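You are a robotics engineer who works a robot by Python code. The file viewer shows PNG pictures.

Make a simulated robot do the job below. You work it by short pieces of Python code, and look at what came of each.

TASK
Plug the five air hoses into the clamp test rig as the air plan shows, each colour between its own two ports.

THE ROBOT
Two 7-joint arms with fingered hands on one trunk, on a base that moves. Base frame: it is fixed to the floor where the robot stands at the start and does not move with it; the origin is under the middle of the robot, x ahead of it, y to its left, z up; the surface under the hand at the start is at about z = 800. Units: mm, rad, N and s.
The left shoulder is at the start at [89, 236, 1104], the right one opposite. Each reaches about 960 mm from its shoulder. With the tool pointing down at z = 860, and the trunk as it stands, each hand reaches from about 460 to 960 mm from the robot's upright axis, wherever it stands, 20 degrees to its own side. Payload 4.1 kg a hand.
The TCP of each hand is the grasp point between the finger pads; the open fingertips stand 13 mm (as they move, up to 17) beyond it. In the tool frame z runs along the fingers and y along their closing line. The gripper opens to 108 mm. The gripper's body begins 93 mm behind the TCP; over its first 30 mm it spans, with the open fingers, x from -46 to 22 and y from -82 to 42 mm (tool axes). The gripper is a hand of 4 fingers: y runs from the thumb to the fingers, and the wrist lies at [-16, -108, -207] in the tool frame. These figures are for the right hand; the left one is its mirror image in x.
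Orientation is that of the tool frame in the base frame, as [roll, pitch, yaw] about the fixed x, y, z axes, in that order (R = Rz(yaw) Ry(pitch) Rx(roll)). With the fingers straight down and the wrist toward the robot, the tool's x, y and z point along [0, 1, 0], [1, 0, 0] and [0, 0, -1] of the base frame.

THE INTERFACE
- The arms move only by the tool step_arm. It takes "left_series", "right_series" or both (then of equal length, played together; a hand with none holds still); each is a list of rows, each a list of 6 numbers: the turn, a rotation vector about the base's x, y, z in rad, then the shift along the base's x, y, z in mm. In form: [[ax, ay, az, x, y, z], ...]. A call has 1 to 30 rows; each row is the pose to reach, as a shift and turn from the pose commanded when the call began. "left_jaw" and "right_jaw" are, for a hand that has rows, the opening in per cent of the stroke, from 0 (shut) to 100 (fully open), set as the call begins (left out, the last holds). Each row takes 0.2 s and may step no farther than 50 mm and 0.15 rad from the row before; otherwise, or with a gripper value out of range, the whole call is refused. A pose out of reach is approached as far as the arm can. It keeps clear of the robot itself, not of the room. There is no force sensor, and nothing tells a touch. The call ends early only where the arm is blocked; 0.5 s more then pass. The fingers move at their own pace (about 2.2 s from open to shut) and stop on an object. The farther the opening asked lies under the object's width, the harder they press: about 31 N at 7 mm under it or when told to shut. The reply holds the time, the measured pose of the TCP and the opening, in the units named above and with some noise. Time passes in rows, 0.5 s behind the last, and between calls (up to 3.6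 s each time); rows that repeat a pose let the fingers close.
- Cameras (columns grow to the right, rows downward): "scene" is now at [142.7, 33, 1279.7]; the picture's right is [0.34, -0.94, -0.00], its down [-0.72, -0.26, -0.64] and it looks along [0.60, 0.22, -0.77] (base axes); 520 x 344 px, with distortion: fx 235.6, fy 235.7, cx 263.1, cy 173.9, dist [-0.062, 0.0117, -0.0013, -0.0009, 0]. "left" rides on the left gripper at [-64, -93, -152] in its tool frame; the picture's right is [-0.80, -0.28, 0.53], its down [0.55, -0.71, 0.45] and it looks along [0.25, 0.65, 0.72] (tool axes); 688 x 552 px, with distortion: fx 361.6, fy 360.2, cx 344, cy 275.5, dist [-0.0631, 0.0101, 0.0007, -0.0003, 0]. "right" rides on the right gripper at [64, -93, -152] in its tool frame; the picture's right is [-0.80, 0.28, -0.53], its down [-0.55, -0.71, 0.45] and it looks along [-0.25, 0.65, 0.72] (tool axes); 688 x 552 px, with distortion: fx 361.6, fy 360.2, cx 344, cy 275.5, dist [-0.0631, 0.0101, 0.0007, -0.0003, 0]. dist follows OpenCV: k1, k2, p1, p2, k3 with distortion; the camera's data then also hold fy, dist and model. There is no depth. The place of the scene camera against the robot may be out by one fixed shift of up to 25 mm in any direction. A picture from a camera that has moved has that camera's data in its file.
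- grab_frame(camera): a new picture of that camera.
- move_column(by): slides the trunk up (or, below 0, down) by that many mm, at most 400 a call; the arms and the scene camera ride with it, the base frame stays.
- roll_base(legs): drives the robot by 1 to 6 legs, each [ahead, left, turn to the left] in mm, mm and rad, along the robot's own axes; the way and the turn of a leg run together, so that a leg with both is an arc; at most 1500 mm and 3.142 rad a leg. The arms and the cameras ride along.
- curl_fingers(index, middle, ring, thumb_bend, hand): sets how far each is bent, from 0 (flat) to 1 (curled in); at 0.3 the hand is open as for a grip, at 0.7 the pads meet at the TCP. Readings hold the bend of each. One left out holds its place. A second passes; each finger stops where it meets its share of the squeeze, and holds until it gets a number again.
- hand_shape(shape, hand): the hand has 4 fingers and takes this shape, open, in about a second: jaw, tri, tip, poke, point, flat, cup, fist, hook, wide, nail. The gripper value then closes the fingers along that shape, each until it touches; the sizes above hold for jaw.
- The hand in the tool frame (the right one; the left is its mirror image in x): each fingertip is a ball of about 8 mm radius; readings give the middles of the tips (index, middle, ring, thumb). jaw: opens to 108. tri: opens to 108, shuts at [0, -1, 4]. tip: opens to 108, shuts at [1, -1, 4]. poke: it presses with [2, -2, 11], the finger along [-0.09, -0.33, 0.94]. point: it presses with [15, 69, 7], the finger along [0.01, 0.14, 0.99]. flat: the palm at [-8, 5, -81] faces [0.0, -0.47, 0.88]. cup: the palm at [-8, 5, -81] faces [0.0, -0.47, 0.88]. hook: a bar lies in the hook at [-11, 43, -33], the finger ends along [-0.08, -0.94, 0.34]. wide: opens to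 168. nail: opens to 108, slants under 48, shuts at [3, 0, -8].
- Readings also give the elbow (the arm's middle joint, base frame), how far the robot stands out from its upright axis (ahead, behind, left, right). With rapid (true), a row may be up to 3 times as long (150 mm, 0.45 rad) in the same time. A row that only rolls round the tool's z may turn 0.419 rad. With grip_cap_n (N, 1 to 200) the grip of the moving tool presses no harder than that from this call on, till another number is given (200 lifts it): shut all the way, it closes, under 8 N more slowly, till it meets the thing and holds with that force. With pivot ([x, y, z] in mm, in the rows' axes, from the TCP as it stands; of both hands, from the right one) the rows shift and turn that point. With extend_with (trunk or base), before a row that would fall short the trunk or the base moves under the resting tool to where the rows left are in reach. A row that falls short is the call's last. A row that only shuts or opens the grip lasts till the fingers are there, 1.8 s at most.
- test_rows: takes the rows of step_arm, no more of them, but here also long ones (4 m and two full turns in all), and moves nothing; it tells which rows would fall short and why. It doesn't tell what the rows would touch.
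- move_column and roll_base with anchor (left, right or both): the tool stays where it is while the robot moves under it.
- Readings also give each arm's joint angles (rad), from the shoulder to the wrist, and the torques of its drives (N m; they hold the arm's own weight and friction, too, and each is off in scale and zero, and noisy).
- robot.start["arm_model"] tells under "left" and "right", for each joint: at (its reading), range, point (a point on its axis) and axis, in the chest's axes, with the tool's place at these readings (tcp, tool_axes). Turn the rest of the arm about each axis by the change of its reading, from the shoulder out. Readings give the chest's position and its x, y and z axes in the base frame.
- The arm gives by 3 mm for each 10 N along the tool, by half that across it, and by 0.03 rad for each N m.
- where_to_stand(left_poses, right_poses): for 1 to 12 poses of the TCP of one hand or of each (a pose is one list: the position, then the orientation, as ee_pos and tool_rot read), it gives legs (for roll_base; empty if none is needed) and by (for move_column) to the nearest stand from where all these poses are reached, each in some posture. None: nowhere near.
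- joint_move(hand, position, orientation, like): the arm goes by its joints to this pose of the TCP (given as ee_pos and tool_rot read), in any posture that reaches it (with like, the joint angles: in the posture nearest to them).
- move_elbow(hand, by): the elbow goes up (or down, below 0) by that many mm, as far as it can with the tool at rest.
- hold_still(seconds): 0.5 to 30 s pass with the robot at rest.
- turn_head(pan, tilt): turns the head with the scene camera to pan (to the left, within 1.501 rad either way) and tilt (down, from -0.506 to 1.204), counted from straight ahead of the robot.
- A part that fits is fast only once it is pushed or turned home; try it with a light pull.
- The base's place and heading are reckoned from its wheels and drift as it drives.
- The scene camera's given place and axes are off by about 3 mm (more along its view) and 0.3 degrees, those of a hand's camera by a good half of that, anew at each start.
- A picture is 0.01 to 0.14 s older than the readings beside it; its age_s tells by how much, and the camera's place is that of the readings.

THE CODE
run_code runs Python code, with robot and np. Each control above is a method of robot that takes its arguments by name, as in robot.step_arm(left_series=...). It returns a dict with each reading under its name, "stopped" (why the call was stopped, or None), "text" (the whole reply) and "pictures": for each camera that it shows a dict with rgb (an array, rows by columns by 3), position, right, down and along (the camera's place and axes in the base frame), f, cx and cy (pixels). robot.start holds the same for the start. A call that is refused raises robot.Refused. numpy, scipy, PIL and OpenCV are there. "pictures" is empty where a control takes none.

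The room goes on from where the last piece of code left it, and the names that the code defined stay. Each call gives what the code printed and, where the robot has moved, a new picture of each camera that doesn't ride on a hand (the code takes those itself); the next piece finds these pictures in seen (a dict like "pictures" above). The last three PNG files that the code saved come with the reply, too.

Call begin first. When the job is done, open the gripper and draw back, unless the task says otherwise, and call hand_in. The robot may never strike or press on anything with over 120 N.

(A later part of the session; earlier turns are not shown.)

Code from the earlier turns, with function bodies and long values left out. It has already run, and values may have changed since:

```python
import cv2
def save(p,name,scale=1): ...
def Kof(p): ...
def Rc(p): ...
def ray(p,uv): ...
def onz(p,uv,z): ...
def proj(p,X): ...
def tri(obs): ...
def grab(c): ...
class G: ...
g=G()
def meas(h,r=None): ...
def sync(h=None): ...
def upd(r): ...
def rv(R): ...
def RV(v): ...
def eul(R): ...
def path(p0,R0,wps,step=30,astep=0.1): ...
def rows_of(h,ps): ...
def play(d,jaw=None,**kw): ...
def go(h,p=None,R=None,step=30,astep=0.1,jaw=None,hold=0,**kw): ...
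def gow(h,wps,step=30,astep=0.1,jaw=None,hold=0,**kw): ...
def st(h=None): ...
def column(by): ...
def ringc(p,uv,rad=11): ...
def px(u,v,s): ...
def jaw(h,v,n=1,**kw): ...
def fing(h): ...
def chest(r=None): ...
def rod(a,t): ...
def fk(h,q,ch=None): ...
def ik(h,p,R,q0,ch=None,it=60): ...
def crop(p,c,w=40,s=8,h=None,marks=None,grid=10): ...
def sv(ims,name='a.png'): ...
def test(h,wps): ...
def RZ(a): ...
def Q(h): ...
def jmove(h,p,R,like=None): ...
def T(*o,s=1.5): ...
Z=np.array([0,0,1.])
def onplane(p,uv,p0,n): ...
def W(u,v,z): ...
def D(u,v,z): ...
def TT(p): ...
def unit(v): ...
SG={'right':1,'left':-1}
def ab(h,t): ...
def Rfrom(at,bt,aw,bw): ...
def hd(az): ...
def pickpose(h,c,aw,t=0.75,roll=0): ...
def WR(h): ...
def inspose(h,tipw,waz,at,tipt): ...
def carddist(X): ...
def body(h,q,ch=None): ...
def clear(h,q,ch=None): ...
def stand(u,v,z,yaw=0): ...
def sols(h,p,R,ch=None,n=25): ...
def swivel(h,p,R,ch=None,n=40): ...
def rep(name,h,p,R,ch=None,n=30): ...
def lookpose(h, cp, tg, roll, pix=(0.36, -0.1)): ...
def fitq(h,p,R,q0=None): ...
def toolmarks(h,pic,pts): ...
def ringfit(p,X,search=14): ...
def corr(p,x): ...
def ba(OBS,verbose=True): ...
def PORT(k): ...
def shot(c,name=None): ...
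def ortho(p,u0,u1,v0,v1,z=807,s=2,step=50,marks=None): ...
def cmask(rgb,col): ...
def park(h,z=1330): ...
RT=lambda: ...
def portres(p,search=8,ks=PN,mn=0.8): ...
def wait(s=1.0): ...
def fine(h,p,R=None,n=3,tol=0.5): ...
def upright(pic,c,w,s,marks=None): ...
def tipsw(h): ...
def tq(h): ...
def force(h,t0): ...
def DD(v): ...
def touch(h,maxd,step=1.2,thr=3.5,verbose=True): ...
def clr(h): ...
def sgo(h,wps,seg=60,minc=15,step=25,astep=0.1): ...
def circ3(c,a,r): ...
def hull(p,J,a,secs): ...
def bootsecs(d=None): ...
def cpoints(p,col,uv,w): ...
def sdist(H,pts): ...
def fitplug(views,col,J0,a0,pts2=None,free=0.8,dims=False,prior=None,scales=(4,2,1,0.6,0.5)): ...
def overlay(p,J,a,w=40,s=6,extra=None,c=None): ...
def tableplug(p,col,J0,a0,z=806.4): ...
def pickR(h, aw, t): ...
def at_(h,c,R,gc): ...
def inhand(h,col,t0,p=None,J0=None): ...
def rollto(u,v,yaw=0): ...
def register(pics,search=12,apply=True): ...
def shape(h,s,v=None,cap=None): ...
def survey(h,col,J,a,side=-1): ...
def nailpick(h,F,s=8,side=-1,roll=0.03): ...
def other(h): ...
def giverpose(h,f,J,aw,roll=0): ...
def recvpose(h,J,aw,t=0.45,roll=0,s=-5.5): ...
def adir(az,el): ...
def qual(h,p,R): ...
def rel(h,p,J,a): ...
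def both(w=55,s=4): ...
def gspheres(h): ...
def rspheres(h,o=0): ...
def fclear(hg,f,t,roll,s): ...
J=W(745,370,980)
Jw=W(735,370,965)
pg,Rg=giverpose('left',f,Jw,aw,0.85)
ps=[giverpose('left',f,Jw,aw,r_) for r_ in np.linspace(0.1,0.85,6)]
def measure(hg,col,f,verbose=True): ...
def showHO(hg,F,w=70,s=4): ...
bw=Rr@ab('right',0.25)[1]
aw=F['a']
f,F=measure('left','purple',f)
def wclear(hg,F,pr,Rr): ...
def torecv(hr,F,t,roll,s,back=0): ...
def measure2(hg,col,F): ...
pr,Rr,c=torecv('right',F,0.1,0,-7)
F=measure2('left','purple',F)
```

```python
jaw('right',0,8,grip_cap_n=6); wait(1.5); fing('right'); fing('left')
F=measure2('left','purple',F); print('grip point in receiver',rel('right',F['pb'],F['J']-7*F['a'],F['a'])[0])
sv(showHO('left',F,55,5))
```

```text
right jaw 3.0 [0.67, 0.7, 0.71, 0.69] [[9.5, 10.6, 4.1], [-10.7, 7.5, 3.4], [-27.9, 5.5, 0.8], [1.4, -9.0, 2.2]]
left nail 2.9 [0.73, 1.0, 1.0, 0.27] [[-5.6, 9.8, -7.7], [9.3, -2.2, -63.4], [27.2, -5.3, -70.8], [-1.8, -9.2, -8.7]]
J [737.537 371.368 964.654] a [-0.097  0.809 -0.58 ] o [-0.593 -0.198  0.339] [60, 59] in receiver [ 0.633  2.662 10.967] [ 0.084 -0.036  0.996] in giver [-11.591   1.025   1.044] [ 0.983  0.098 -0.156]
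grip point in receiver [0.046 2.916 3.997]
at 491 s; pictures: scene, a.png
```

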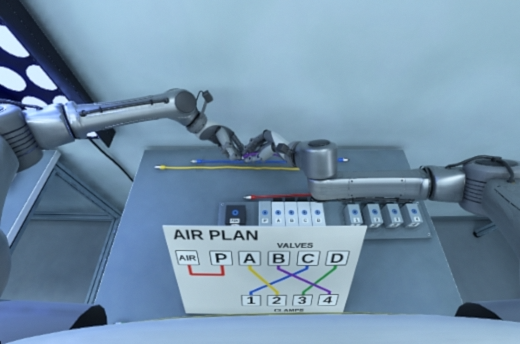

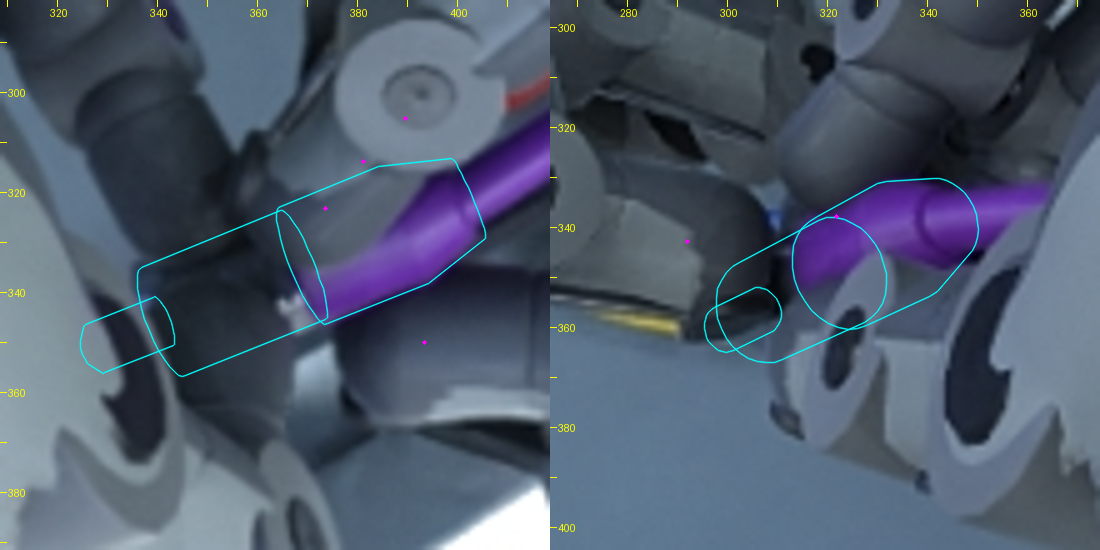

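```python
jaw('right',0,4,grip_cap_n=14); wait(1); fing('right')
ims=[crop(shot('right'),(320,345),45,4)]
jaw('left',24,5); wait(0.5); fing('right'); fing('left')
ims.append(crop(shot('right'),(320,345),45,4))
pg,Rg=g.cmd['left']
gow('left',[(pg-Rg[:,2]*15+F['a']*8,Rg),(pg-Rg[:,2]*40+g.V*40,Rg)],step=8); wait(1); fing('right')
ims.append(crop(shot('right'),(320,345),45,4))
for cap in (22,31):
    jaw('right',0,4,grip_cap_n=cap); wait(1.5); fing('right'); ims.append(crop(shot('right'),(320,345),45,4))
sv(ims)
```

```text
right jaw 0.9 [0.67, 0.71, 0.71, 0.69] [[8.9, 10.7, 5.3], [-9.7, 4.9, 3.7], [-27.1, 3.8, 0.6], [0.5, -8.8, 2.6]]
right jaw 1.9 [0.68, 0.7, 0.71, 0.69] [[10.3, 9.5, 3.8], [-9.7, 6.4, 4.0], [-27.1, 3.8, 0.6], [0.8, -7.6, 2.8]]
left nail 26.6 [0.69, 0.93, 0.95, 0.3] [[-1.9, 21.0, -7.7], [9.1, -4.5, -52.2], [27.1, -8.1, -60.3], [-0.2, -20.8, -9.2]]
right jaw 2.5 [0.69, 0.7, 0.71, 0.69] [[9.0, 9.8, 3.9], [-9.7, 6.4, 4.0], [-27.1, 3.8, 0.6], [0.7, -9.2, 2.4]]
right jaw 0.9 [0.7, 0.7, 0.71, 0.7] [[7.6, 8.7, 4.0], [-9.3, 6.2, 4.2], [-28.8, 3.2, 1.3], [1.6, -8.2, 3.2]]
right jaw 0.0 [0.67, 0.71, 0.71, 0.73] [[10.4, 10.2, 4.8], [-10.4, 2.8, 3.2], [-27.1, 2.3, 1.1], [2.2, -3.1, 2.1]]
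at 506 s; pictures: scene, a.png
```

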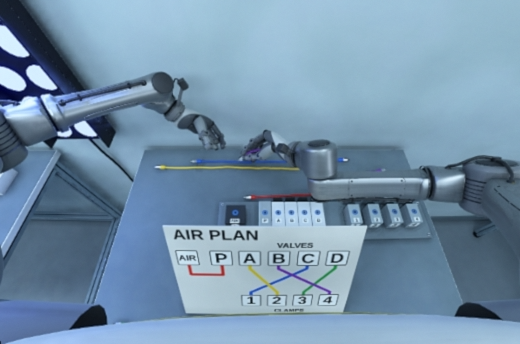

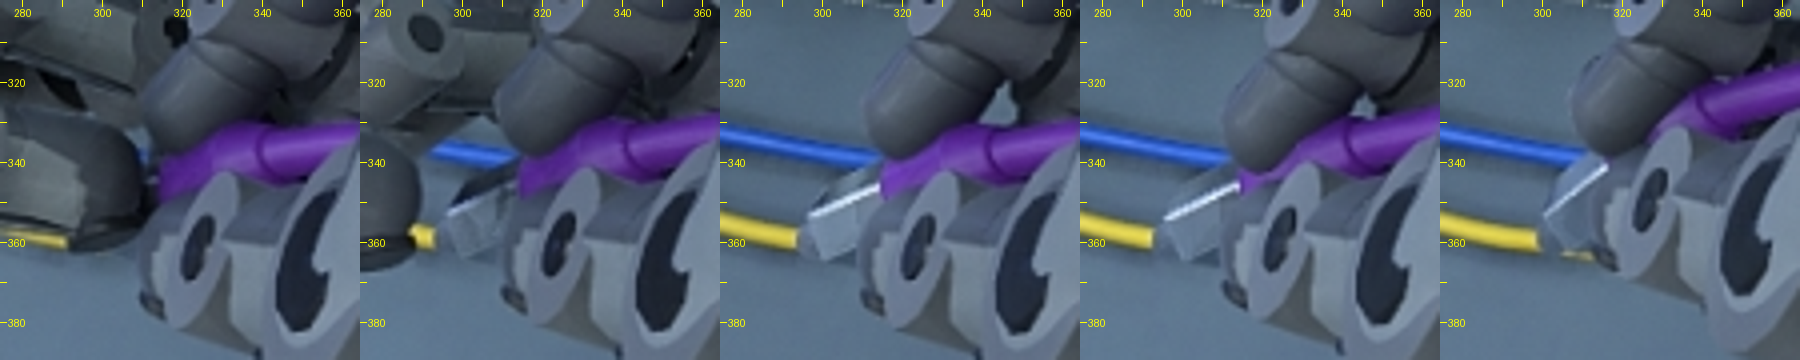

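```python
jaw('right',0,4,grip_cap_n=16); wait(1.5); fing('right')
c=meas('right')[0]+meas('right')[1]@np.array([0,5,20])
for off in [D(-30,270,60),D(60,260,80),D(-80,250,100)]:
  for roll in np.arange(-1.5,2.1,0.5):
    p,R=lookpose('left',c+off,c,roll); print(DD(off),roll,TT(p),qual('left',p,R))
```

```text
right jaw 0.0 [0.67, 0.71, 0.71, 0.7] [[11.2, 9.0, 5.6], [-9.9, 1.8, 4.7], [-26.8, 1.2, 0.8], [1.0, -3.5, 3.0]]
[-30. 270.  60.] -1.5 [709.608 496.289 902.912] m 0.47 clr [202. 112.] q [ 0.45  0.86 -0.74  1.34  2.39 -0.99 -0.12]
[-30. 270.  60.] -1.0 [749.168 500.352 904.41 ] m 0.55 clr [185.  73.] q [ 0.48  0.79 -0.63  1.26  2.32 -1.04 -0.56]
[-30. 270.  60.] -0.5 [783.609 499.749 924.341] m 0.60 clr [178.  52.] q [ 0.5   0.77 -0.54  1.28  2.26 -1.06 -0.97]
[-30. 270.  60.] 0.0 [804.497 494.629 957.826] m 0.64 clr [181.  54.] q [ 0.48  0.77 -0.45  1.38  2.23 -1.06 -1.36]
[-30. 270.  60.] 0.5 [806.719 486.245 996.666] m 0.65 clr [192.  76.] q [ 0.44  0.79 -0.39  1.54  2.21 -1.04 -1.75]
[-30. 270.  60.] 1.0 [ 789.731  476.65  1031.351] m 0.57 clr [198. 101.] q [ 0.37  0.84 -0.35  1.71  2.22 -1.01 -2.17]
[-30. 270.  60.] 1.5 [ 757.691  468.192 1053.39 ] no
[-30. 270.  60.] 2.0 [ 718.446  462.943 1057.387] m 0.05 clr [129. 170.] q [ 0.55  1.2  -0.89  1.87  2.81 -0.76  2.65]
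[ 60. 260.  80.] -1.5 [751.4   503.475 912.096] m 0.55 clr [152.  24.] q [ 0.76  0.68 -0.85  0.86  2.31 -1.44 -0.26]
[ 60. 260.  80.] -1.0 [790.049 494.104 913.566] m 0.50 clr [134.  -8.] q [ 0.83  0.58 -0.73  0.69  2.23 -1.51 -0.75]
[ 60. 260.  80.] -0.5 [822.019 480.71  933.117] m 0.50 clr [135. -28.] q [ 0.85  0.56 -0.64  0.72  2.19 -1.51 -1.16]
[ 60. 260.  80.] 0.0 [839.483 466.574 965.965] m 0.53 clr [143. -30.] q [ 0.81  0.6  -0.55  0.91  2.18 -1.48 -1.51]
[ 60. 260.  80.] 0.5 [ 838.164  455.155 1004.065] m 0.55 clr [152. -14.] q [ 0.74  0.65 -0.47  1.15  2.19 -1.45 -1.86]
[ 60. 260.  80.] 1.0 [ 818.386  449.25  1038.09 ] m 0.56 clr [161.  17.] q [ 0.64  0.7  -0.4   1.37  2.2  -1.45 -2.24]
[ 60. 260.  80.] 1.5 [ 784.99   450.304 1059.709] no
[ 60. 260.  80.] 2.0 [ 746.154  458.06  1063.63 ] m 0.05 clr [183.  78.] q [ 0.89  1.1  -1.14  1.56  2.81 -1.17  2.63]
[-80. 250. 100.] -1.5 [684.03  496.632 922.12 ] m 0.65 clr [174. 154.] q [ 0.37  1.07 -0.84  1.77  2.21 -0.54  0.21]
[-80. 250. 100.] -1.0 [722.072 508.231 923.554] m 0.71 clr [173. 114.] q [ 0.39  1.02 -0.75  1.71  2.15 -0.59 -0.22]
[-80. 250. 100.] -0.5 [756.824 511.722 942.628] m 0.75 clr [172.  90.] q [ 0.41  1.   -0.67  1.71  2.1  -0.62 -0.63]
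[-80. 250. 100.] 0.0 [779.779 506.25  974.673] m 0.67 clr [169.  85.] q [ 0.43  1.01 -0.63  1.78  2.07 -0.61 -1.03]
[-80. 250. 100.] 0.5 [ 785.316  493.154 1011.843] m 0.55 clr [167. 103.] q [ 0.44  1.06 -0.63  1.89  2.07 -0.56 -1.45]
[-80. 250. 100.] 1.0 [ 772.08   475.641 1045.037] m 0.40 clr [166. 131.] q [ 1.17  1.29 -1.87  2.04  0.98  0.44 -0.73]
[-80. 250. 100.] 1.5 [ 743.311  457.998 1066.129] m 0.31 clr [150. 159.] q [ 0.72  1.3  -1.38  2.07  0.32  0.31 -0.72]
[-80. 250. 100.] 2.0 [ 706.053  444.546 1069.953] m 0.05 clr [106. 196.] q [ 0.76  1.33 -1.16  2.16  2.81 -0.27  2.76]
at 508 s; pictures: scene
```

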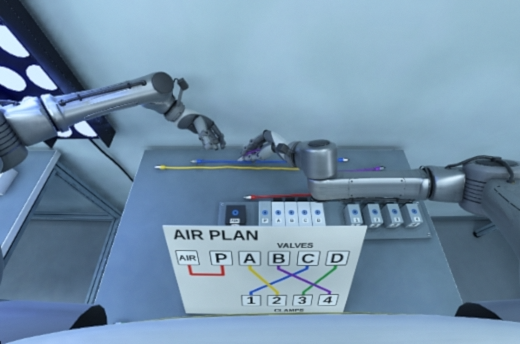

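```python
p,R=lookpose('left',c+D(-60,260,40),c,-0.5)
print(sgo('left',[(p,R)])); wait(1)
a=shot('left'); A=crop(a,proj(a,c)[0],45,6)
pr,Rr=g.cmd['right']; 
print(sgo('right',[(W(735,365,990),RV(-g.U*0.1)@RT())],step=10,astep=0.06)); wait(1); fing('right'); st('right'); print(clr('right'))
a=shot('left'); b=shot('right'); c=meas('right')[0]+meas('right')[1]@np.array([0,5,12])
sv([A,crop(a,proj(a,c)[0],45,6),crop(b,(320,345),45,6)]); save(a,'b.png')
```

```text
True
True
right jaw 0.0 [0.66, 0.72, 0.71, 0.7] [[11.3, 8.9, 6.2], [-9.2, 0.0, 2.7], [-26.8, 1.2, 0.8], [2.0, -3.6, 2.9]]
right [773.2 278.6 988.8] [-3.14   0.101  1.452] w 0.0 q [ 1.391  0.379 -1.742  1.957  0.661 -1.539  2.018] elb [656.3, -29.9, 1299.8] err [-0.233  0.576 -1.2  ] [-0.001  0.002 -0.002]
[138. 123.]
at 523 s; pictures: scene, a.png, b.png
```

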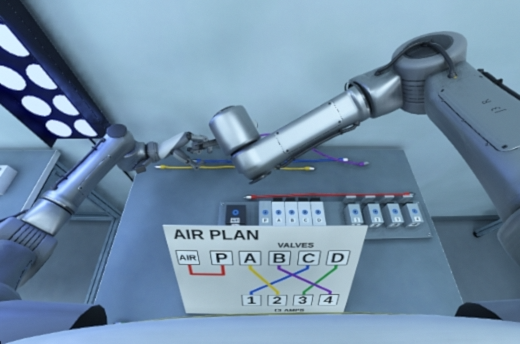

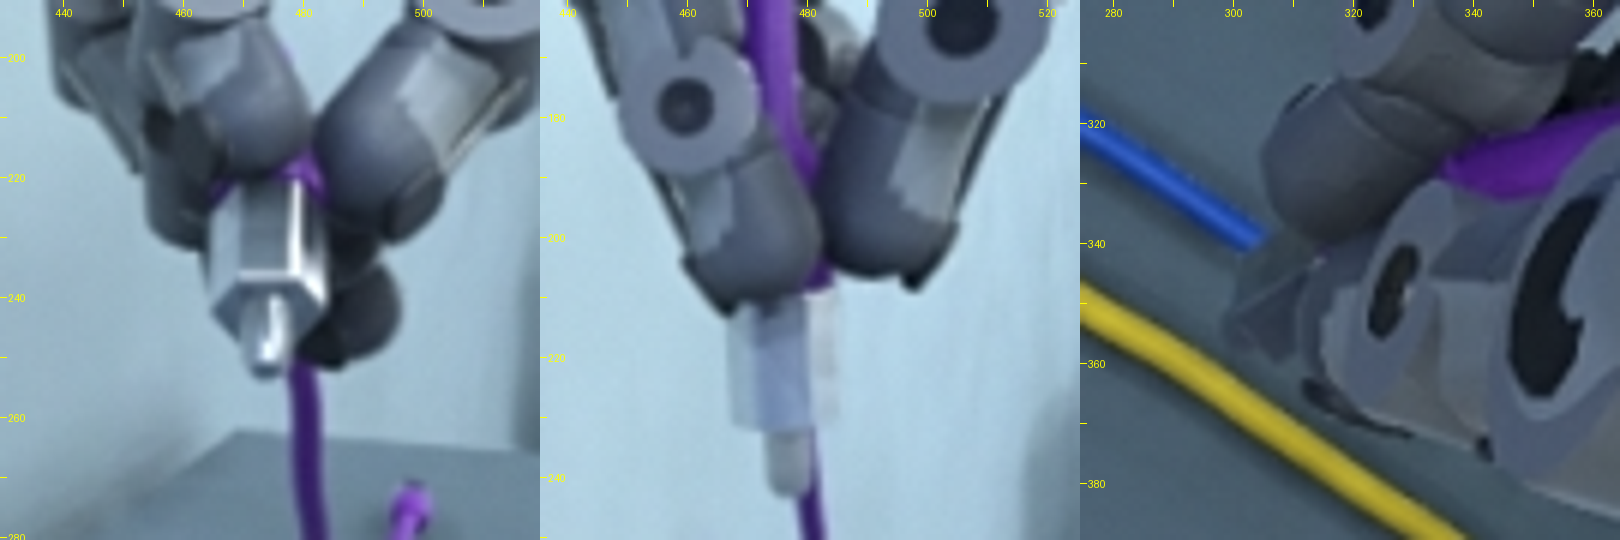

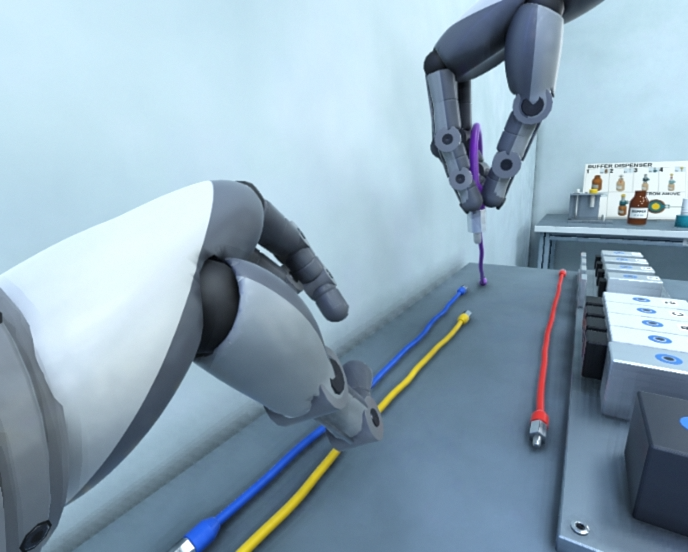

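```python
def tri2(views,uvs): return tri(list(zip(views,uvs)))
pt,Rt=b['tool']
tipw=onplane(a,(476.7,243),pt+Rt@np.array([2,0,0]),Rt[:,0]); Jw=onplane(a,(475.8,209),pt+Rt@np.array([0.5,0,0]),Rt[:,0])
print(Rt.T@(tipw-pt),Rt.T@(Jw-pt))
H=dict(tip=np.array([2,7,35.]),a=np.array([0.03,0,1.]))
def ins(h,k,yaw,dz,H):
    R=RZ(yaw*SG[h])@RT(); aw=R@unit(H['a']); w=np.cross(aw,-Z); R=RV(unit(w)*np.arcsin(np.linalg.norm(w)))@R if np.linalg.norm(w)>1e-6 else R
    return PORT(k)+Z*dz-R@H['tip'],R
for yaw in (1.0,1.3,1.6,2.0): print(yaw,qual('right',*ins('right','B',yaw,0,H)))
c=PORT('B')+Z*15
for az,el in [(1.5,0.45),(1.25,0.4),(0.8,0.45),(0.6,0.5)]:
  for roll in [-0.5,0,0.5,1.0]:
    p,R=lookpose('left',c+adir(az,el)*260,c,roll,pix=(0.45,-0.1)); print(az,el,roll,np.round(TT(p)),qual('left',p,R))
```

```text
[ 2.     6.483 38.581] [ 0.5    7.951 13.595]
1.0 m 0.32 clr [-20. 251.] q [ 1.19  0.88 -2.14  2.17 -0.16 -0.68  1.53]
1.3 m 0.35 clr [ -4. 248.] q [ 1.25  0.89 -2.15  2.1  -0.13 -0.39  1.3 ]
1.6 m 0.35 clr [ 23. 236.] q [ 1.34  0.85 -2.22  2.01 -0.07 -0.13  1.08]
2.0 m 0.22 clr [ 67. 192.] q [ 1.48  0.74 -2.35  1.89 -0.01  0.19  0.83]
1.5 0.45 -0.5 [678. 337. 860.] m 0.68 clr [103. 148.] q [ 0.54  0.74 -1.03  1.74  1.72 -0.55 -0.39]
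1.5 0.45 0 [700. 319. 894.] m 0.69 clr [ 93. 148.] q [ 0.5   0.69 -0.89  1.8   1.68 -0.62 -0.83]
1.5 0.45 0.5 [700. 299. 935.] m 0.61 clr [ 76. 166.] q [ 0.45  0.65 -0.79  1.9   1.63 -0.7  -1.25]
1.5 0.45 1.0 [679. 283. 971.] m 0.48 clr [ 54. 192.] q [ 0.37  0.62 -0.71  2.03  1.6  -0.8  -1.68]
1.25 0.4 -0.5 [702. 315. 854.] m 0.66 clr [97. 90.] q [ 0.62  0.54 -0.88  1.4   1.94 -0.95 -0.76]
1.25 0.4 0 [719. 294. 890.] m 0.66 clr [88. 86.] q [ 0.59  0.51 -0.77  1.48  1.91 -1.   -1.17]
1.25 0.4 0.5 [715. 277. 931.] m 0.65 clr [77. 99.] q [ 0.54  0.5  -0.68  1.62  1.88 -1.06 -1.56]
1.25 0.4 1.0 [691. 268. 968.] m 0.63 clr [ 64. 126.] q [ 0.46  0.49 -0.6   1.77  1.85 -1.14 -1.96]
0.8 0.45 -0.5 [730. 266. 860.] m 0.56 clr [ 62. -11.] q [ 0.93  0.18 -0.88  0.72  1.95 -1.45 -1.14]
0.8 0.45 0 [735. 238. 894.] m 0.54 clr [55. -6.] q [ 0.89  0.21 -0.79  0.92  1.95 -1.46 -1.49]
0.8 0.45 0.5 [723. 223. 935.] m 0.50 clr [44. 11.] q [ 0.82  0.25 -0.71  1.15  1.94 -1.51 -1.82]
0.8 0.45 1.0 [696. 225. 971.] m 0.41 clr [34. 37.] q [ 0.72  0.29 -0.63  1.37  1.94 -1.59 -2.17]
0.6 0.5 -0.5 [736. 241. 865.] no
0.6 0.5 0 [733. 212. 899.] m 0.38 clr [ 93. -27.] q [ 1.06  0.03 -0.81  0.58  1.9  -1.63 -1.68]
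0.6 0.5 0.5 [716. 198. 938.] m 0.35 clr [64. -8.] q [ 0.94  0.14 -0.75  0.96  1.92 -1.66 -1.93]
0.6 0.5 1.0 [689. 204. 973.] m 0.26 clr [39. 17.] q [ 0.83  0.2  -0.66  1.22  1.92 -1.75 -2.26]
at 523 s; pictures: none, as the robot has not moved
```

```python
from scipy.ndimage import map_coordinates
from scipy.optimize import minimize
def fproj(p,X):
    if '_R' not in p: p['_R']=Rc(p)
    Xc=(X-p['position'])@p['_R']; a=Xc[:,0]/Xc[:,2]; b=Xc[:,1]/Xc[:,2]; r2=a*a+b*b; k=p['dist']; f=1+k[0]*r2+k[1]*r2*r2
    return np.c_[(a*f+2*k[2]*a*b+k[3]*(r2+2*a*a))*p['f']+p['cx'],(b*f+k[2]*(r2+2*b*b)+2*k[3]*a*b)*p['fy']+p['cy']]
def silh(p,tip,a,rho,smin=4):
    d=unit(tip-p['position']); e=unit(np.cross(a,d)); ap=unit(a-d*(a@d)); el=a@d; J=tip-25*a; X=[];N=[];w=[]
    hid=5.2*max(0,el)/np.sqrt(1-el*el)
    for sg in (-1,1):
        for s in np.linspace(smin,15.5,10): X.append(J+a*s+sg*e*rho); N.append(sg*e); w.append(1)
        for s in np.linspace(min(16.5+hid,22),22.5,5): X.append(J+a*s+sg*e*2.7); N.append(sg*e); w.append(1.2)
        for l in (3.6,4.6): X.append(J+a*16+sg*e*l+ap*abs(el)*np.sqrt(max(rho*rho-l*l,0))); N.append(ap); w.append(1)
    for al in np.linspace(-1.1,1.1,7):
        n=np.cos(al)*ap+np.sin(al)*e; X.append(J+a*22.4+2.7*n); N.append(n); w.append(1.3)
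    return np.array(X),np.array(N),np.array(w)
def escore(p,tip,a,rho,dl=0.6,smin=4):
    X,N,w=silh(p,tip,a,rho,smin); uv=fproj(p,np.vstack([X+N*dl,X-N*dl]))
    if '_f' not in p: p['_f']=p['rgb'].astype(np.float32)
    c=cv2.remap(p['_f'],uv[:,0:1].astype(np.float32),uv[:,1:2].astype(np.float32),cv2.INTER_LINEAR)[:,0]; n=len(X)
    return (w*np.tanh(np.linalg.norm(c[:n]-c[n:],axis=1)/45)).sum()/w.sum()
def fitview(p,tip,a,search=5,da=0.15,smin=4):
    """image-plane fit: tip moves across the line of sight, the axis turns about it"""
    d=unit(tip-p['position']); e=unit(np.cross(a,d)); ap=unit(a-d*(a@d))
    def un(x): return tip+e*x[0]+ap*x[1],RV(d*x[2]/15)@a,np.clip(5.9+x[3],5.4,6.4)
    C=sorted(((escore(p,*un([i,j,k*15,0]),0.9,smin)-0.002*np.hypot(i,j),i,j,k*15) for i in np.arange(-search,search+.1,1) for j in np.arange(-search,search+.1,1) for k in (np.linspace(-da,da,5) if da>0.06 else [0])),reverse=True)[:3]
    best=min((minimize(lambda x:-escore(p,*un(x),0.55,smin),[c[1],c[2],c[3],0],method='Nelder-Mead',options=dict(initial_simplex=np.array([c[1],c[2],c[3],0])+np.vstack([np.zeros(4),np.eye(4)*0.5]),xatol=0.02,fatol=1e-4)) for c in C),key=lambda s:s.fun)
    t_,a_,rho=un(best.x); return dict(tip=t_,a=a_,rho=rho,score=-best.fun,p=p,d=unit(t_-p['position']),n=unit(np.cross(a_,t_-p['position'])))
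def showfit(v,w=32,s=7,extra=None,c=None):
    X,N,_=silh(v['p'],v['tip'],v['a'],v['rho']); m=list(fproj(v['p'],X))+(list(extra) if extra is not None else [])
    return crop(v['p'],proj(v['p'],v['tip']-v['a']*8)[0] if c is None else c,w,s,marks=m)
def combine(vs,frames):
    """frames: (origin,R) for each view; gives tip and axis in that frame"""
    A=np.zeros((3,3));B=np.zeros(3);Nn=[]
    for v,(o,R) in zip(vs,frames):
        d=R.T@v['d']; M=np.eye(3)-np.outer(d,d); A+=M; B+=M@(R.T@(v['tip']-o)); Nn.append(R.T@v['n'])
    tip=np.linalg.solve(A,B); a=np.linalg.svd(np.array(Nn))[2][-1]; a*=np.sign(a@(frames[0][1].T@vs[0]['a']))
    res=[np.linalg.norm(np.cross(R.T@v['d'],tip-R.T@(v['tip']-o))) for v,(o,R) in zip(vs,frames)]
    return tip,a,np.round(res,1)
H=dict(tip=np.array([2,6.5,38.5]),a=unit([0.05,-0.05,1.]))
vs=[];fr=[]
for yaw in (0,1.0,2.0):
    if yaw: print(sgo('right',[(W(735,345,990),RZ(yaw)@RV(-g.U*0.05)@RT())],step=10,astep=0.08)); wait(1); a=shot('left'); b=shot('right')
    pt,Rt=b['tool']; v=fitview(a,pt+Rt@H['tip'],Rt@H['a'],7); vs.append(v); fr.append((pt,Rt)); print(yaw,v['score'],v['rho']); fing('right')
print(combine(vs,fr)); sv([showfit(v) for v in vs]); st('right'); print(clr('right'))
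```

```text
0 0.7056090402893904 6.305088232094405
right jaw 0.0 [0.66, 0.72, 0.71, 0.7] [[11.3, 8.9, 6.2], [-9.2, 0.0, 2.7], [-26.8, 1.2, 0.8], [2.0, -3.6, 2.9]]
True
1.0 0.3164645914740018 6.4
right jaw 0.0 [0.69, 0.72, 0.71, 0.7] [[10.1, 5.8, 5.1], [-9.3, -0.7, 2.8], [-26.8, 1.2, 0.8], [2.9, 2.0, 1.9]]
True
2.0 0.2945485058924113 6.4
right jaw 0.0 [0.69, 0.72, 0.71, 0.7] [[10.6, 5.1, 5.4], [-10.0, -2.0, 2.8], [-26.8, 1.2, 0.8], [2.2, 2.6, 1.6]]
(array([ 5.978,  7.633, 31.167]), array([ 0.113, -0.336,  0.935]), array([7. , 6.2, 3.5]))
right [771.5 257.7 987.7] [ 3.139  0.043 -2.833] w 0.0 q [ 1.82   0.417 -2.445  1.618  0.504  0.476  0.763] elb [656.4, -12.0, 1457.3] err [ 0.391 -0.459 -2.3  ] [ 0.     0.007 -0.004]
[200.  75.]
at 535 s; pictures: scene, a.png
```

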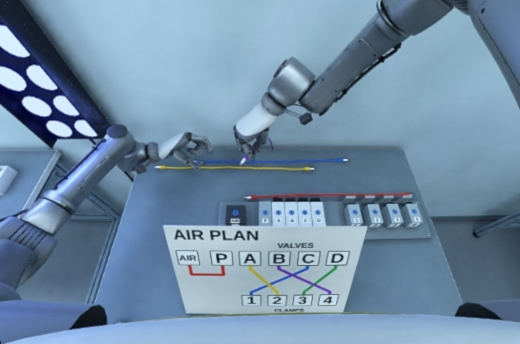

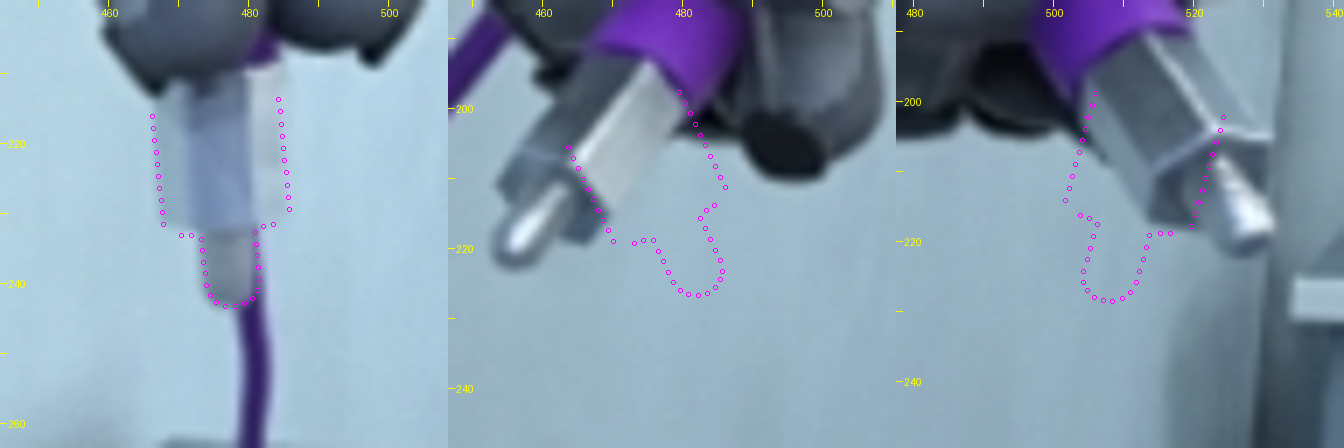

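```python
A=crop(a,(500,170),90,3)
print(sgo('left',[(g.cmd['left'][0]+D(0,90,60),None)]))
Rr=RV(g.U*0.45)@RZ(1.5)@RT()
print(sgo('right',[(W(745,370,930),Rr),(W(745,390,850),Rr)],step=10,astep=0.06)); wait(1); st('right'); print(clr('right')); fing('right')
a=shot('left'); sv([A,crop(a,proj(a,meas('right')[0])[0],90,3)])
```

```text
True
True
right [786.6 302.3 848.4] [ 2.696 -0.034  2.963] w 0.0 q [ 1.089  0.476 -1.904  1.37   0.654  0.323  0.482] elb [600.4, -97.0, 1199.2] err [ 0.33   0.608 -1.6  ] [-0.003  0.004  0.002]
[137. 106.]
right jaw 0.0 [0.69, 0.72, 0.71, 0.7] [[10.6, 5.1, 5.4], [-10.0, -2.0, 2.8], [-26.8, 1.2, 0.8], [2.2, 2.6, 1.6]]
at 546 s; pictures: scene, a.png
```

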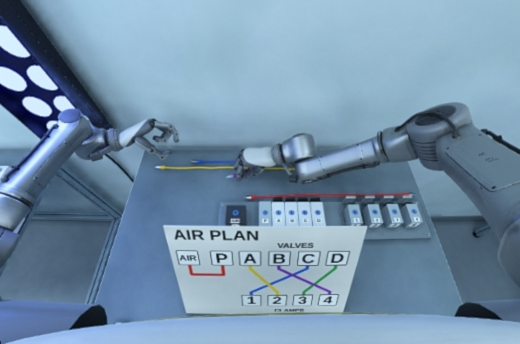

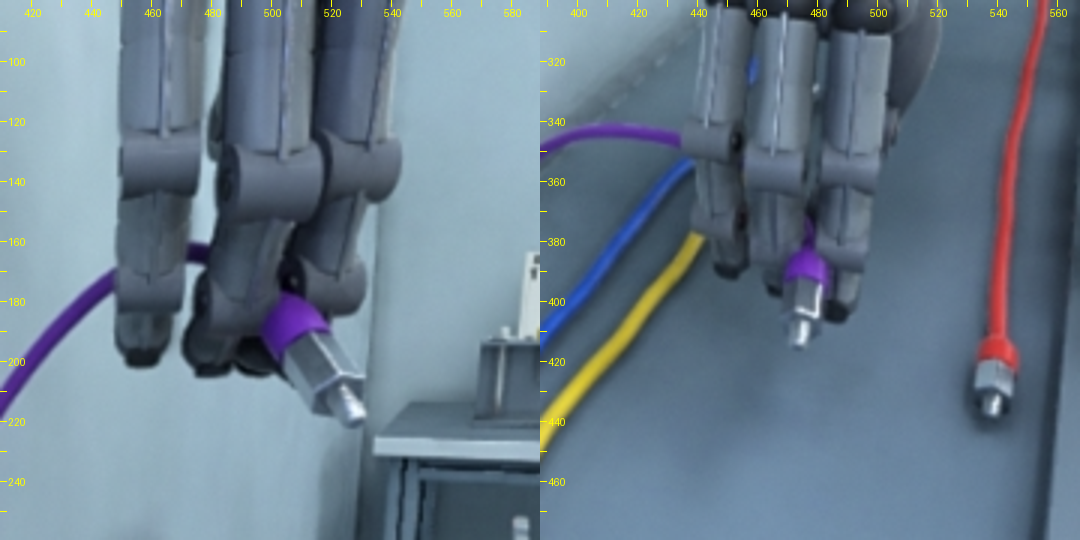

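```python
go('right',W(745,390,822),step=6); wait(0.5)
jaw('right',40,5); wait(1); a=shot('left'); A=crop(a,proj(a,meas('right')[0])[0],90,3); fing('right')
sv([A,crop(shot('right'),(344,330),90,3)]); save(a,'b.png')
```

```text
right jaw 43.8 [0.55, 0.54, 0.54, 0.52] [[8.9, 28.5, 4.2], [-9.2, 30.4, 3.7], [-28.6, 30.0, -0.5], [-1.9, -28.5, 2.8]]
at 556 s; pictures: scene, a.png, b.png
```

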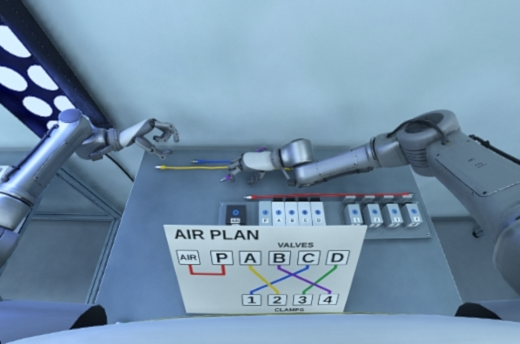

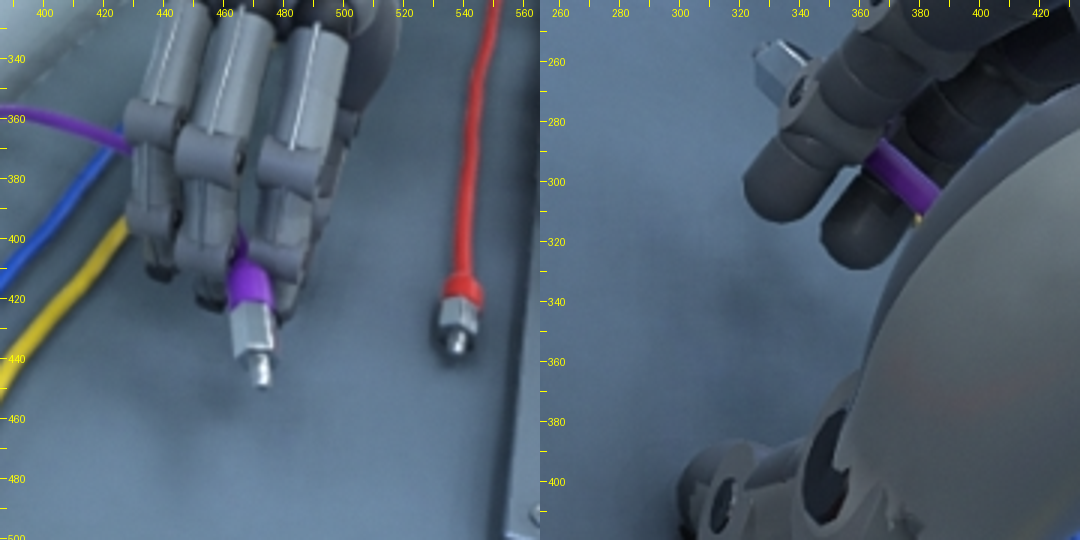

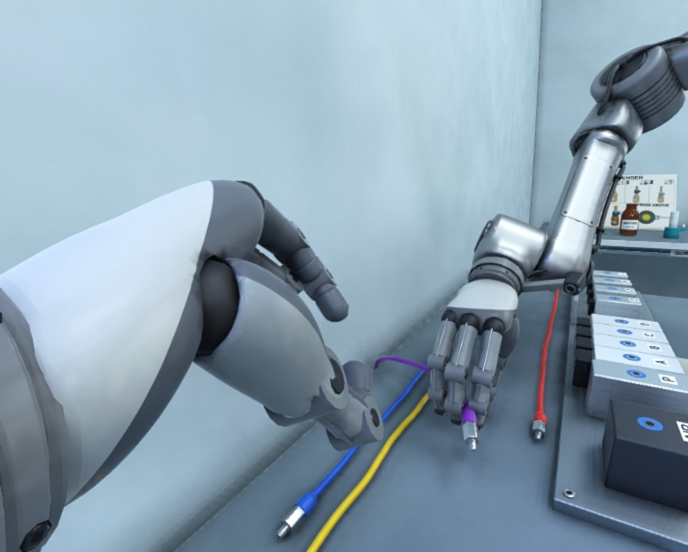

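```python
upd(robot.curl_fingers(index=0.15,hand='right')); wait(1.5); fing('right')
a=shot('left'); A=crop(a,proj(a,meas('right')[0])[0],90,3)
sv([A,crop(shot('right'),(344,330),90,3)])
```

```text
right fingers 83.8 [0.25, 0.54, 0.54, 0.55] [[10.9, 72.7, -2.4], [-9.9, 28.3, 5.2], [-28.6, 30.0, -0.5], [-1.6, -25.8, 2.2]]
at 559 s; pictures: scene, a.png
```

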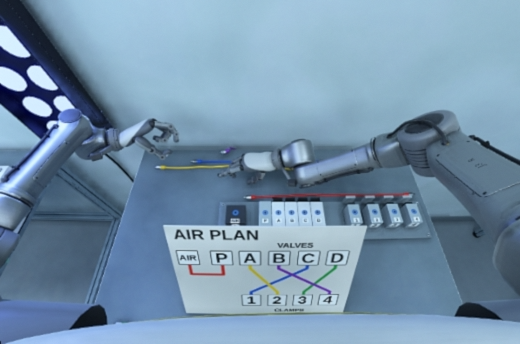

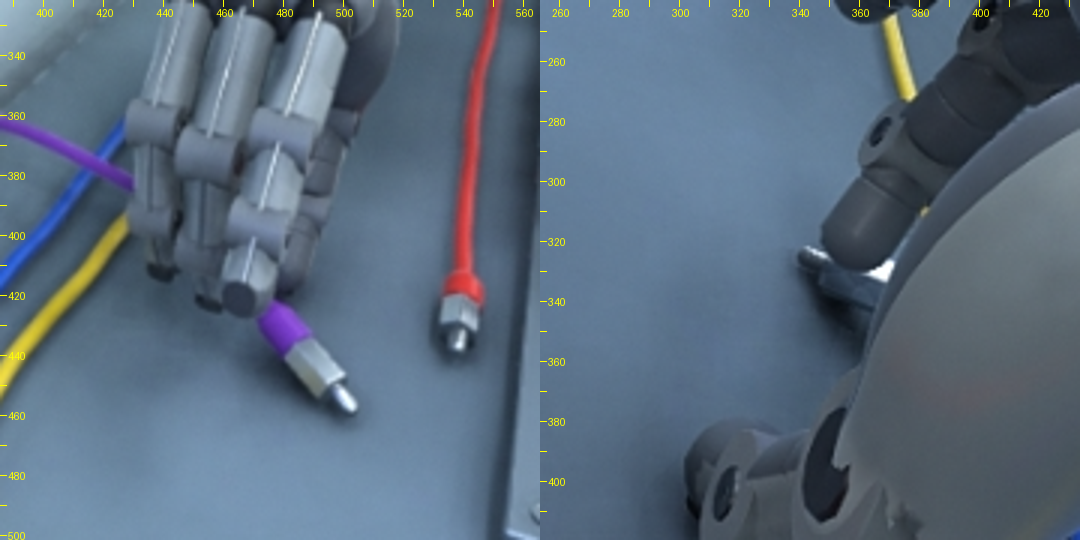

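```python
print(sgo('right',[(g.cmd['right'][0]+D(-10,0,40),None),(g.cmd['right'][0]+D(-10,-60,140),None),(W(720,150,1100),RZ(0.4)@RV(g.V*0.3)@RT())],step=15)); shape('right','jaw',45)
print(sgo('left',[(W(740,600,1050),RV(g.V*0.3)@RT())])); wait(1)
a=shot('left'); b=shot('right'); st()
sv([ortho(a,560,930,250,790,s=1.3),ortho(b,560,930,-200,500,s=1.3)])
```

```text
True
True
left [ 806.7  511.2 1049.8] [-2.844 -0.003  1.453] w 26.6 q [ 0.845  1.269 -1.042  2.201  1.011 -1.299  1.164] elb [560.6, 809.6, 1313.0] err [ 0.993  0.349 -0.2  ] [ 0.003 -0.003 -0.001]
right [ 732.8   66.2 1099.4] [-2.844 -0.003  1.853] w 47.5 q [ 1.527  1.124 -1.677  2.297  1.129 -1.042  1.23 ] elb [533.8, -248.0, 1437.2] err [-0.751 -0.023 -0.6  ] [ 0.004 -0.001 -0.001]
at 580 s; pictures: scene, a.png
```

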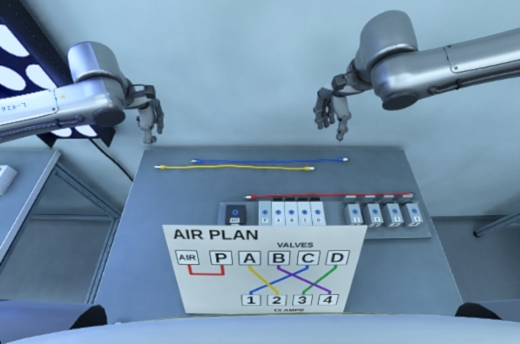

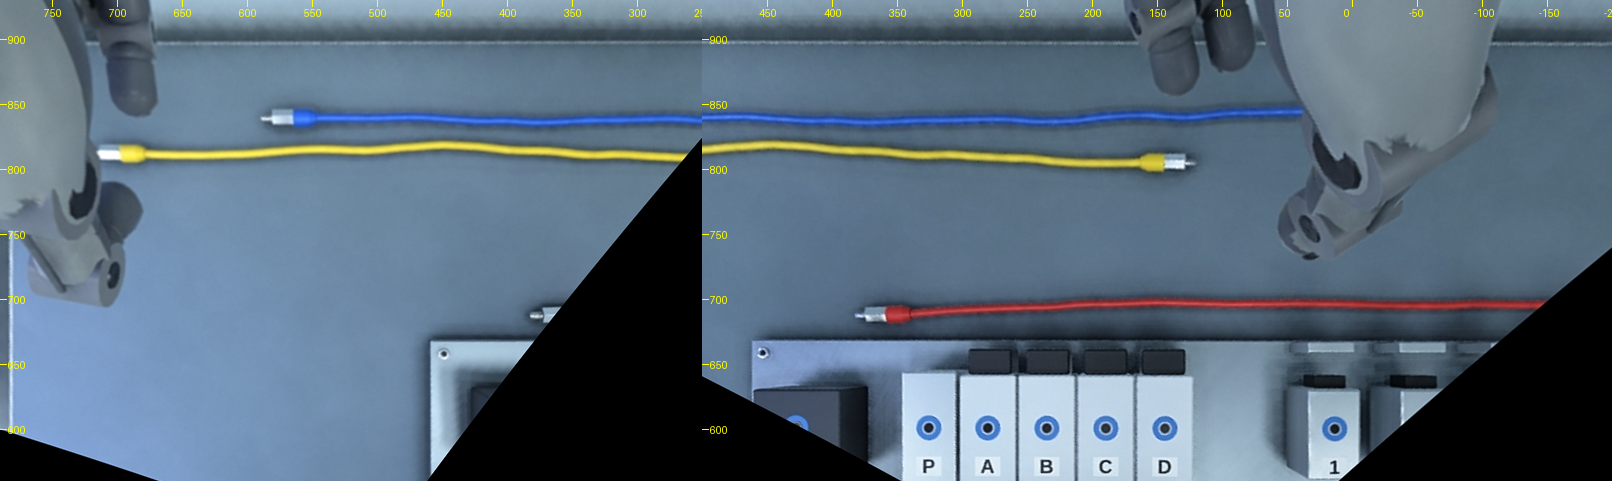

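```python
park('left'); park('right')
robot.turn_head(pan=1.2,tilt=0.5); s1=shot('scene'); robot.turn_head(pan=-1.2,tilt=0.5); s2=shot('scene'); sv([s1['rgb'],s2['rgb']],'b.png')
rollto(-150,270)
robot.turn_head(pan=0.0,tilt=1.0); wait(0.5)
save(shot('scene'),'a.png',2)
```

```text
[[-331.74701834640473, -30.35282281493882, 0.0]] [-115.0, 285.4, -0.123] [-146.565  269.993 1358.3  ]
at 596 s; pictures: scene, b.png, a.png
```

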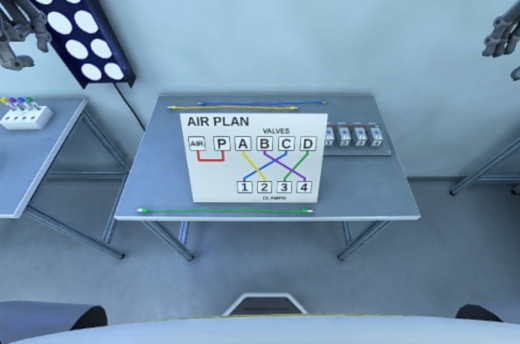

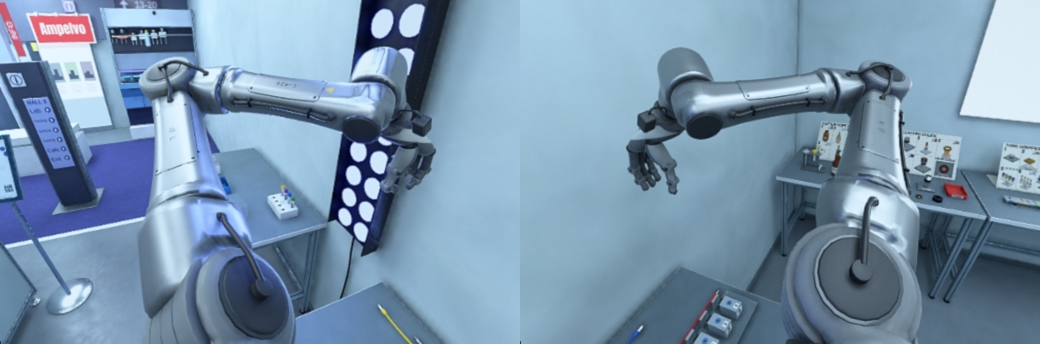

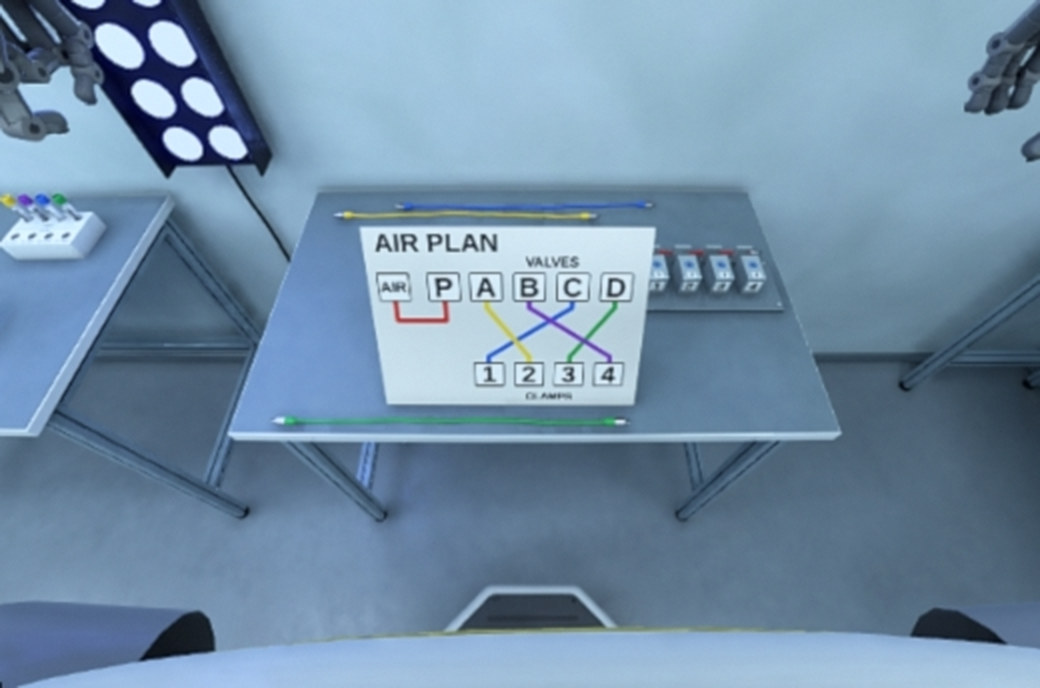

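```python
robot.turn_head(pan=-1.5,tilt=0.7); s1=shot('scene'); robot.turn_head(pan=1.5,tilt=0.7); s2=shot('scene'); sv([s2['rgb'],s1['rgb']],'b.png'); robot.turn_head(pan=0,tilt=0.8)
column(-330); wait(1); st()
tg=W(900,200,150)
for cp in [W(60,-100,720),W(40,-150,700)]:
  for roll in [-1,-0.5,0,0.5,1]:
    p,R=lookpose('right',cp,tg,roll,pix=(0.45,-0.2)); print(roll,np.round(TT(p)),qual('right',p,R))
```

```text
left [409.  606.3 997.7] [-3.14  -0.003  1.454] w 26.6 q [ 0.92   1.943 -0.583  2.449  1.525 -1.131  1.002] elb [47.6, 863.1, 1176.2] err [ 0.2 -0.1 -0.5] [0. 0. 0.]
right [ 318.  -149.6  997.3] [-3.137  0.001  1.454] w 47.5 q [ 1.77   1.939 -1.464  2.475  1.473 -1.147  0.995] elb [-95.6, -317.6, 1168.6] err [ 0.   0.1 -0.5] [0. 0. 0.]
-1 [ 243. -124.  677.] no
-0.5 [ 225. -146.  638.] no
0 [ 197. -146.  598.] no
0.5 [ 167. -124.  566.] no
1 [143. -84. 550.] no
-1 [ 225. -165.  663.] no
-0.5 [ 209. -188.  623.] no
0 [ 183. -189.  581.] no
0.5 [ 153. -167.  549.] no
1 [ 127. -129.  533.] no
at 609 s; pictures: scene, b.png
```

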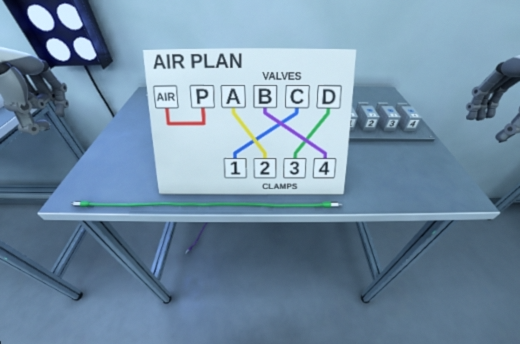

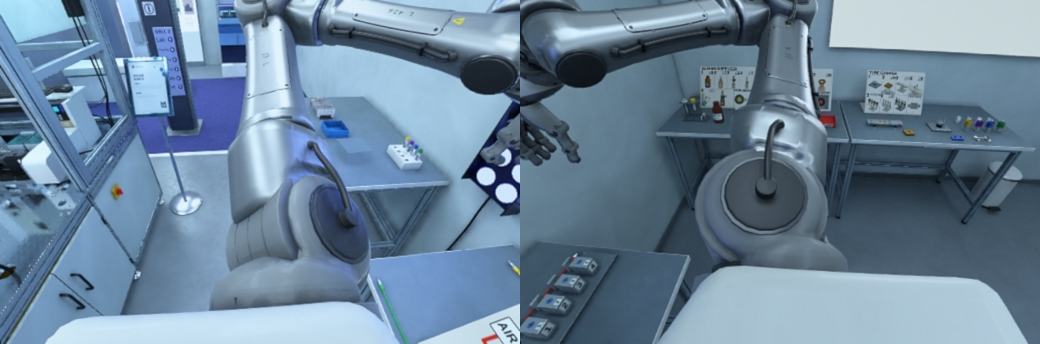

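```python
s=shot('scene')
print('hose',[TT(onz(s,uv,5)) for uv in [(187,252),(197,240),(207,223)]])
print('cabinet',[TT(onz(s2,uv,0)) for uv in [(135,277),(160,200),(100,335)]],[TT(onz(s2,uv,100)) for uv in [(130,265),(155,195),(95,315)]])
print('feet',[TT(onz(s,uv,0)) for uv in [(168,302),(364,302),(80,298)]])
sv(crop(s,(215,245),60,6)); print(g.last['stands out'],TT(chest()[0]),g.last['trunk travel left (down, up)'])
```

```text
hose [array([584.51 , 687.016,   5.   ]), array([658.077, 645.154,   5.   ]), array([771.529, 605.73 ,   5.   ])]
cabinet [array([-917.692, 1190.254,    0.   ]), array([-925.987, 1927.748,   -0.   ]), array([-1013.713,   837.2  ,     0.   ])] [array([-926.314, 1225.687,  100.   ]), array([-932.944, 1893.354,  100.   ]), array([-1027.997,   913.798,   100.   ])]
feet [array([327.546, 726.913,   0.   ]), array([ 323.761, -218.571,    0.   ]), array([ 333.216, 1172.854,    0.   ])]
[553.0, 289.0, 677.0, 679.0] [-148.195  269.299 1027.7  ] [-535.0, 405.0]
at 609 s; pictures: a.png
```

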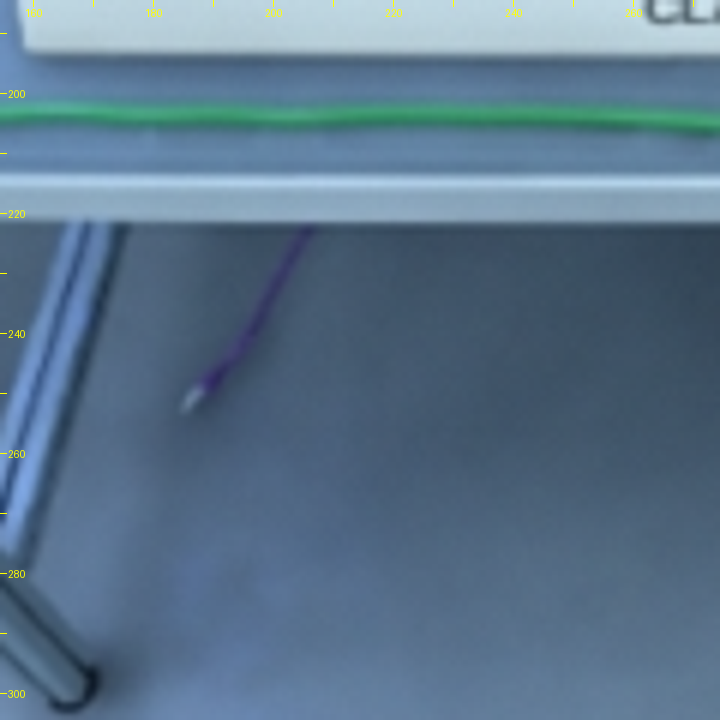

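```python
rollto(-380,270)
column(-300); column(-200); wait(1)
robot.turn_head(pan=0.1,tilt=0.35); wait(0.5)
s=shot('scene'); save(s,'a.png',2.5); print(TT(s['position']),TT(chest()[0]),g.last['trunk travel left (down, up)'])
```

```text
[[-231.7302440278373, 0.1636124211469176, 0.0]] [-347.3, 316.1, -0.117] [-381.012  271.359 1027.7  ]
[-215.627  282.855  771.9  ] [-383.156  271.612  529.4  ] [-35.0, 905.0]
at 622 s; pictures: scene, a.png
```

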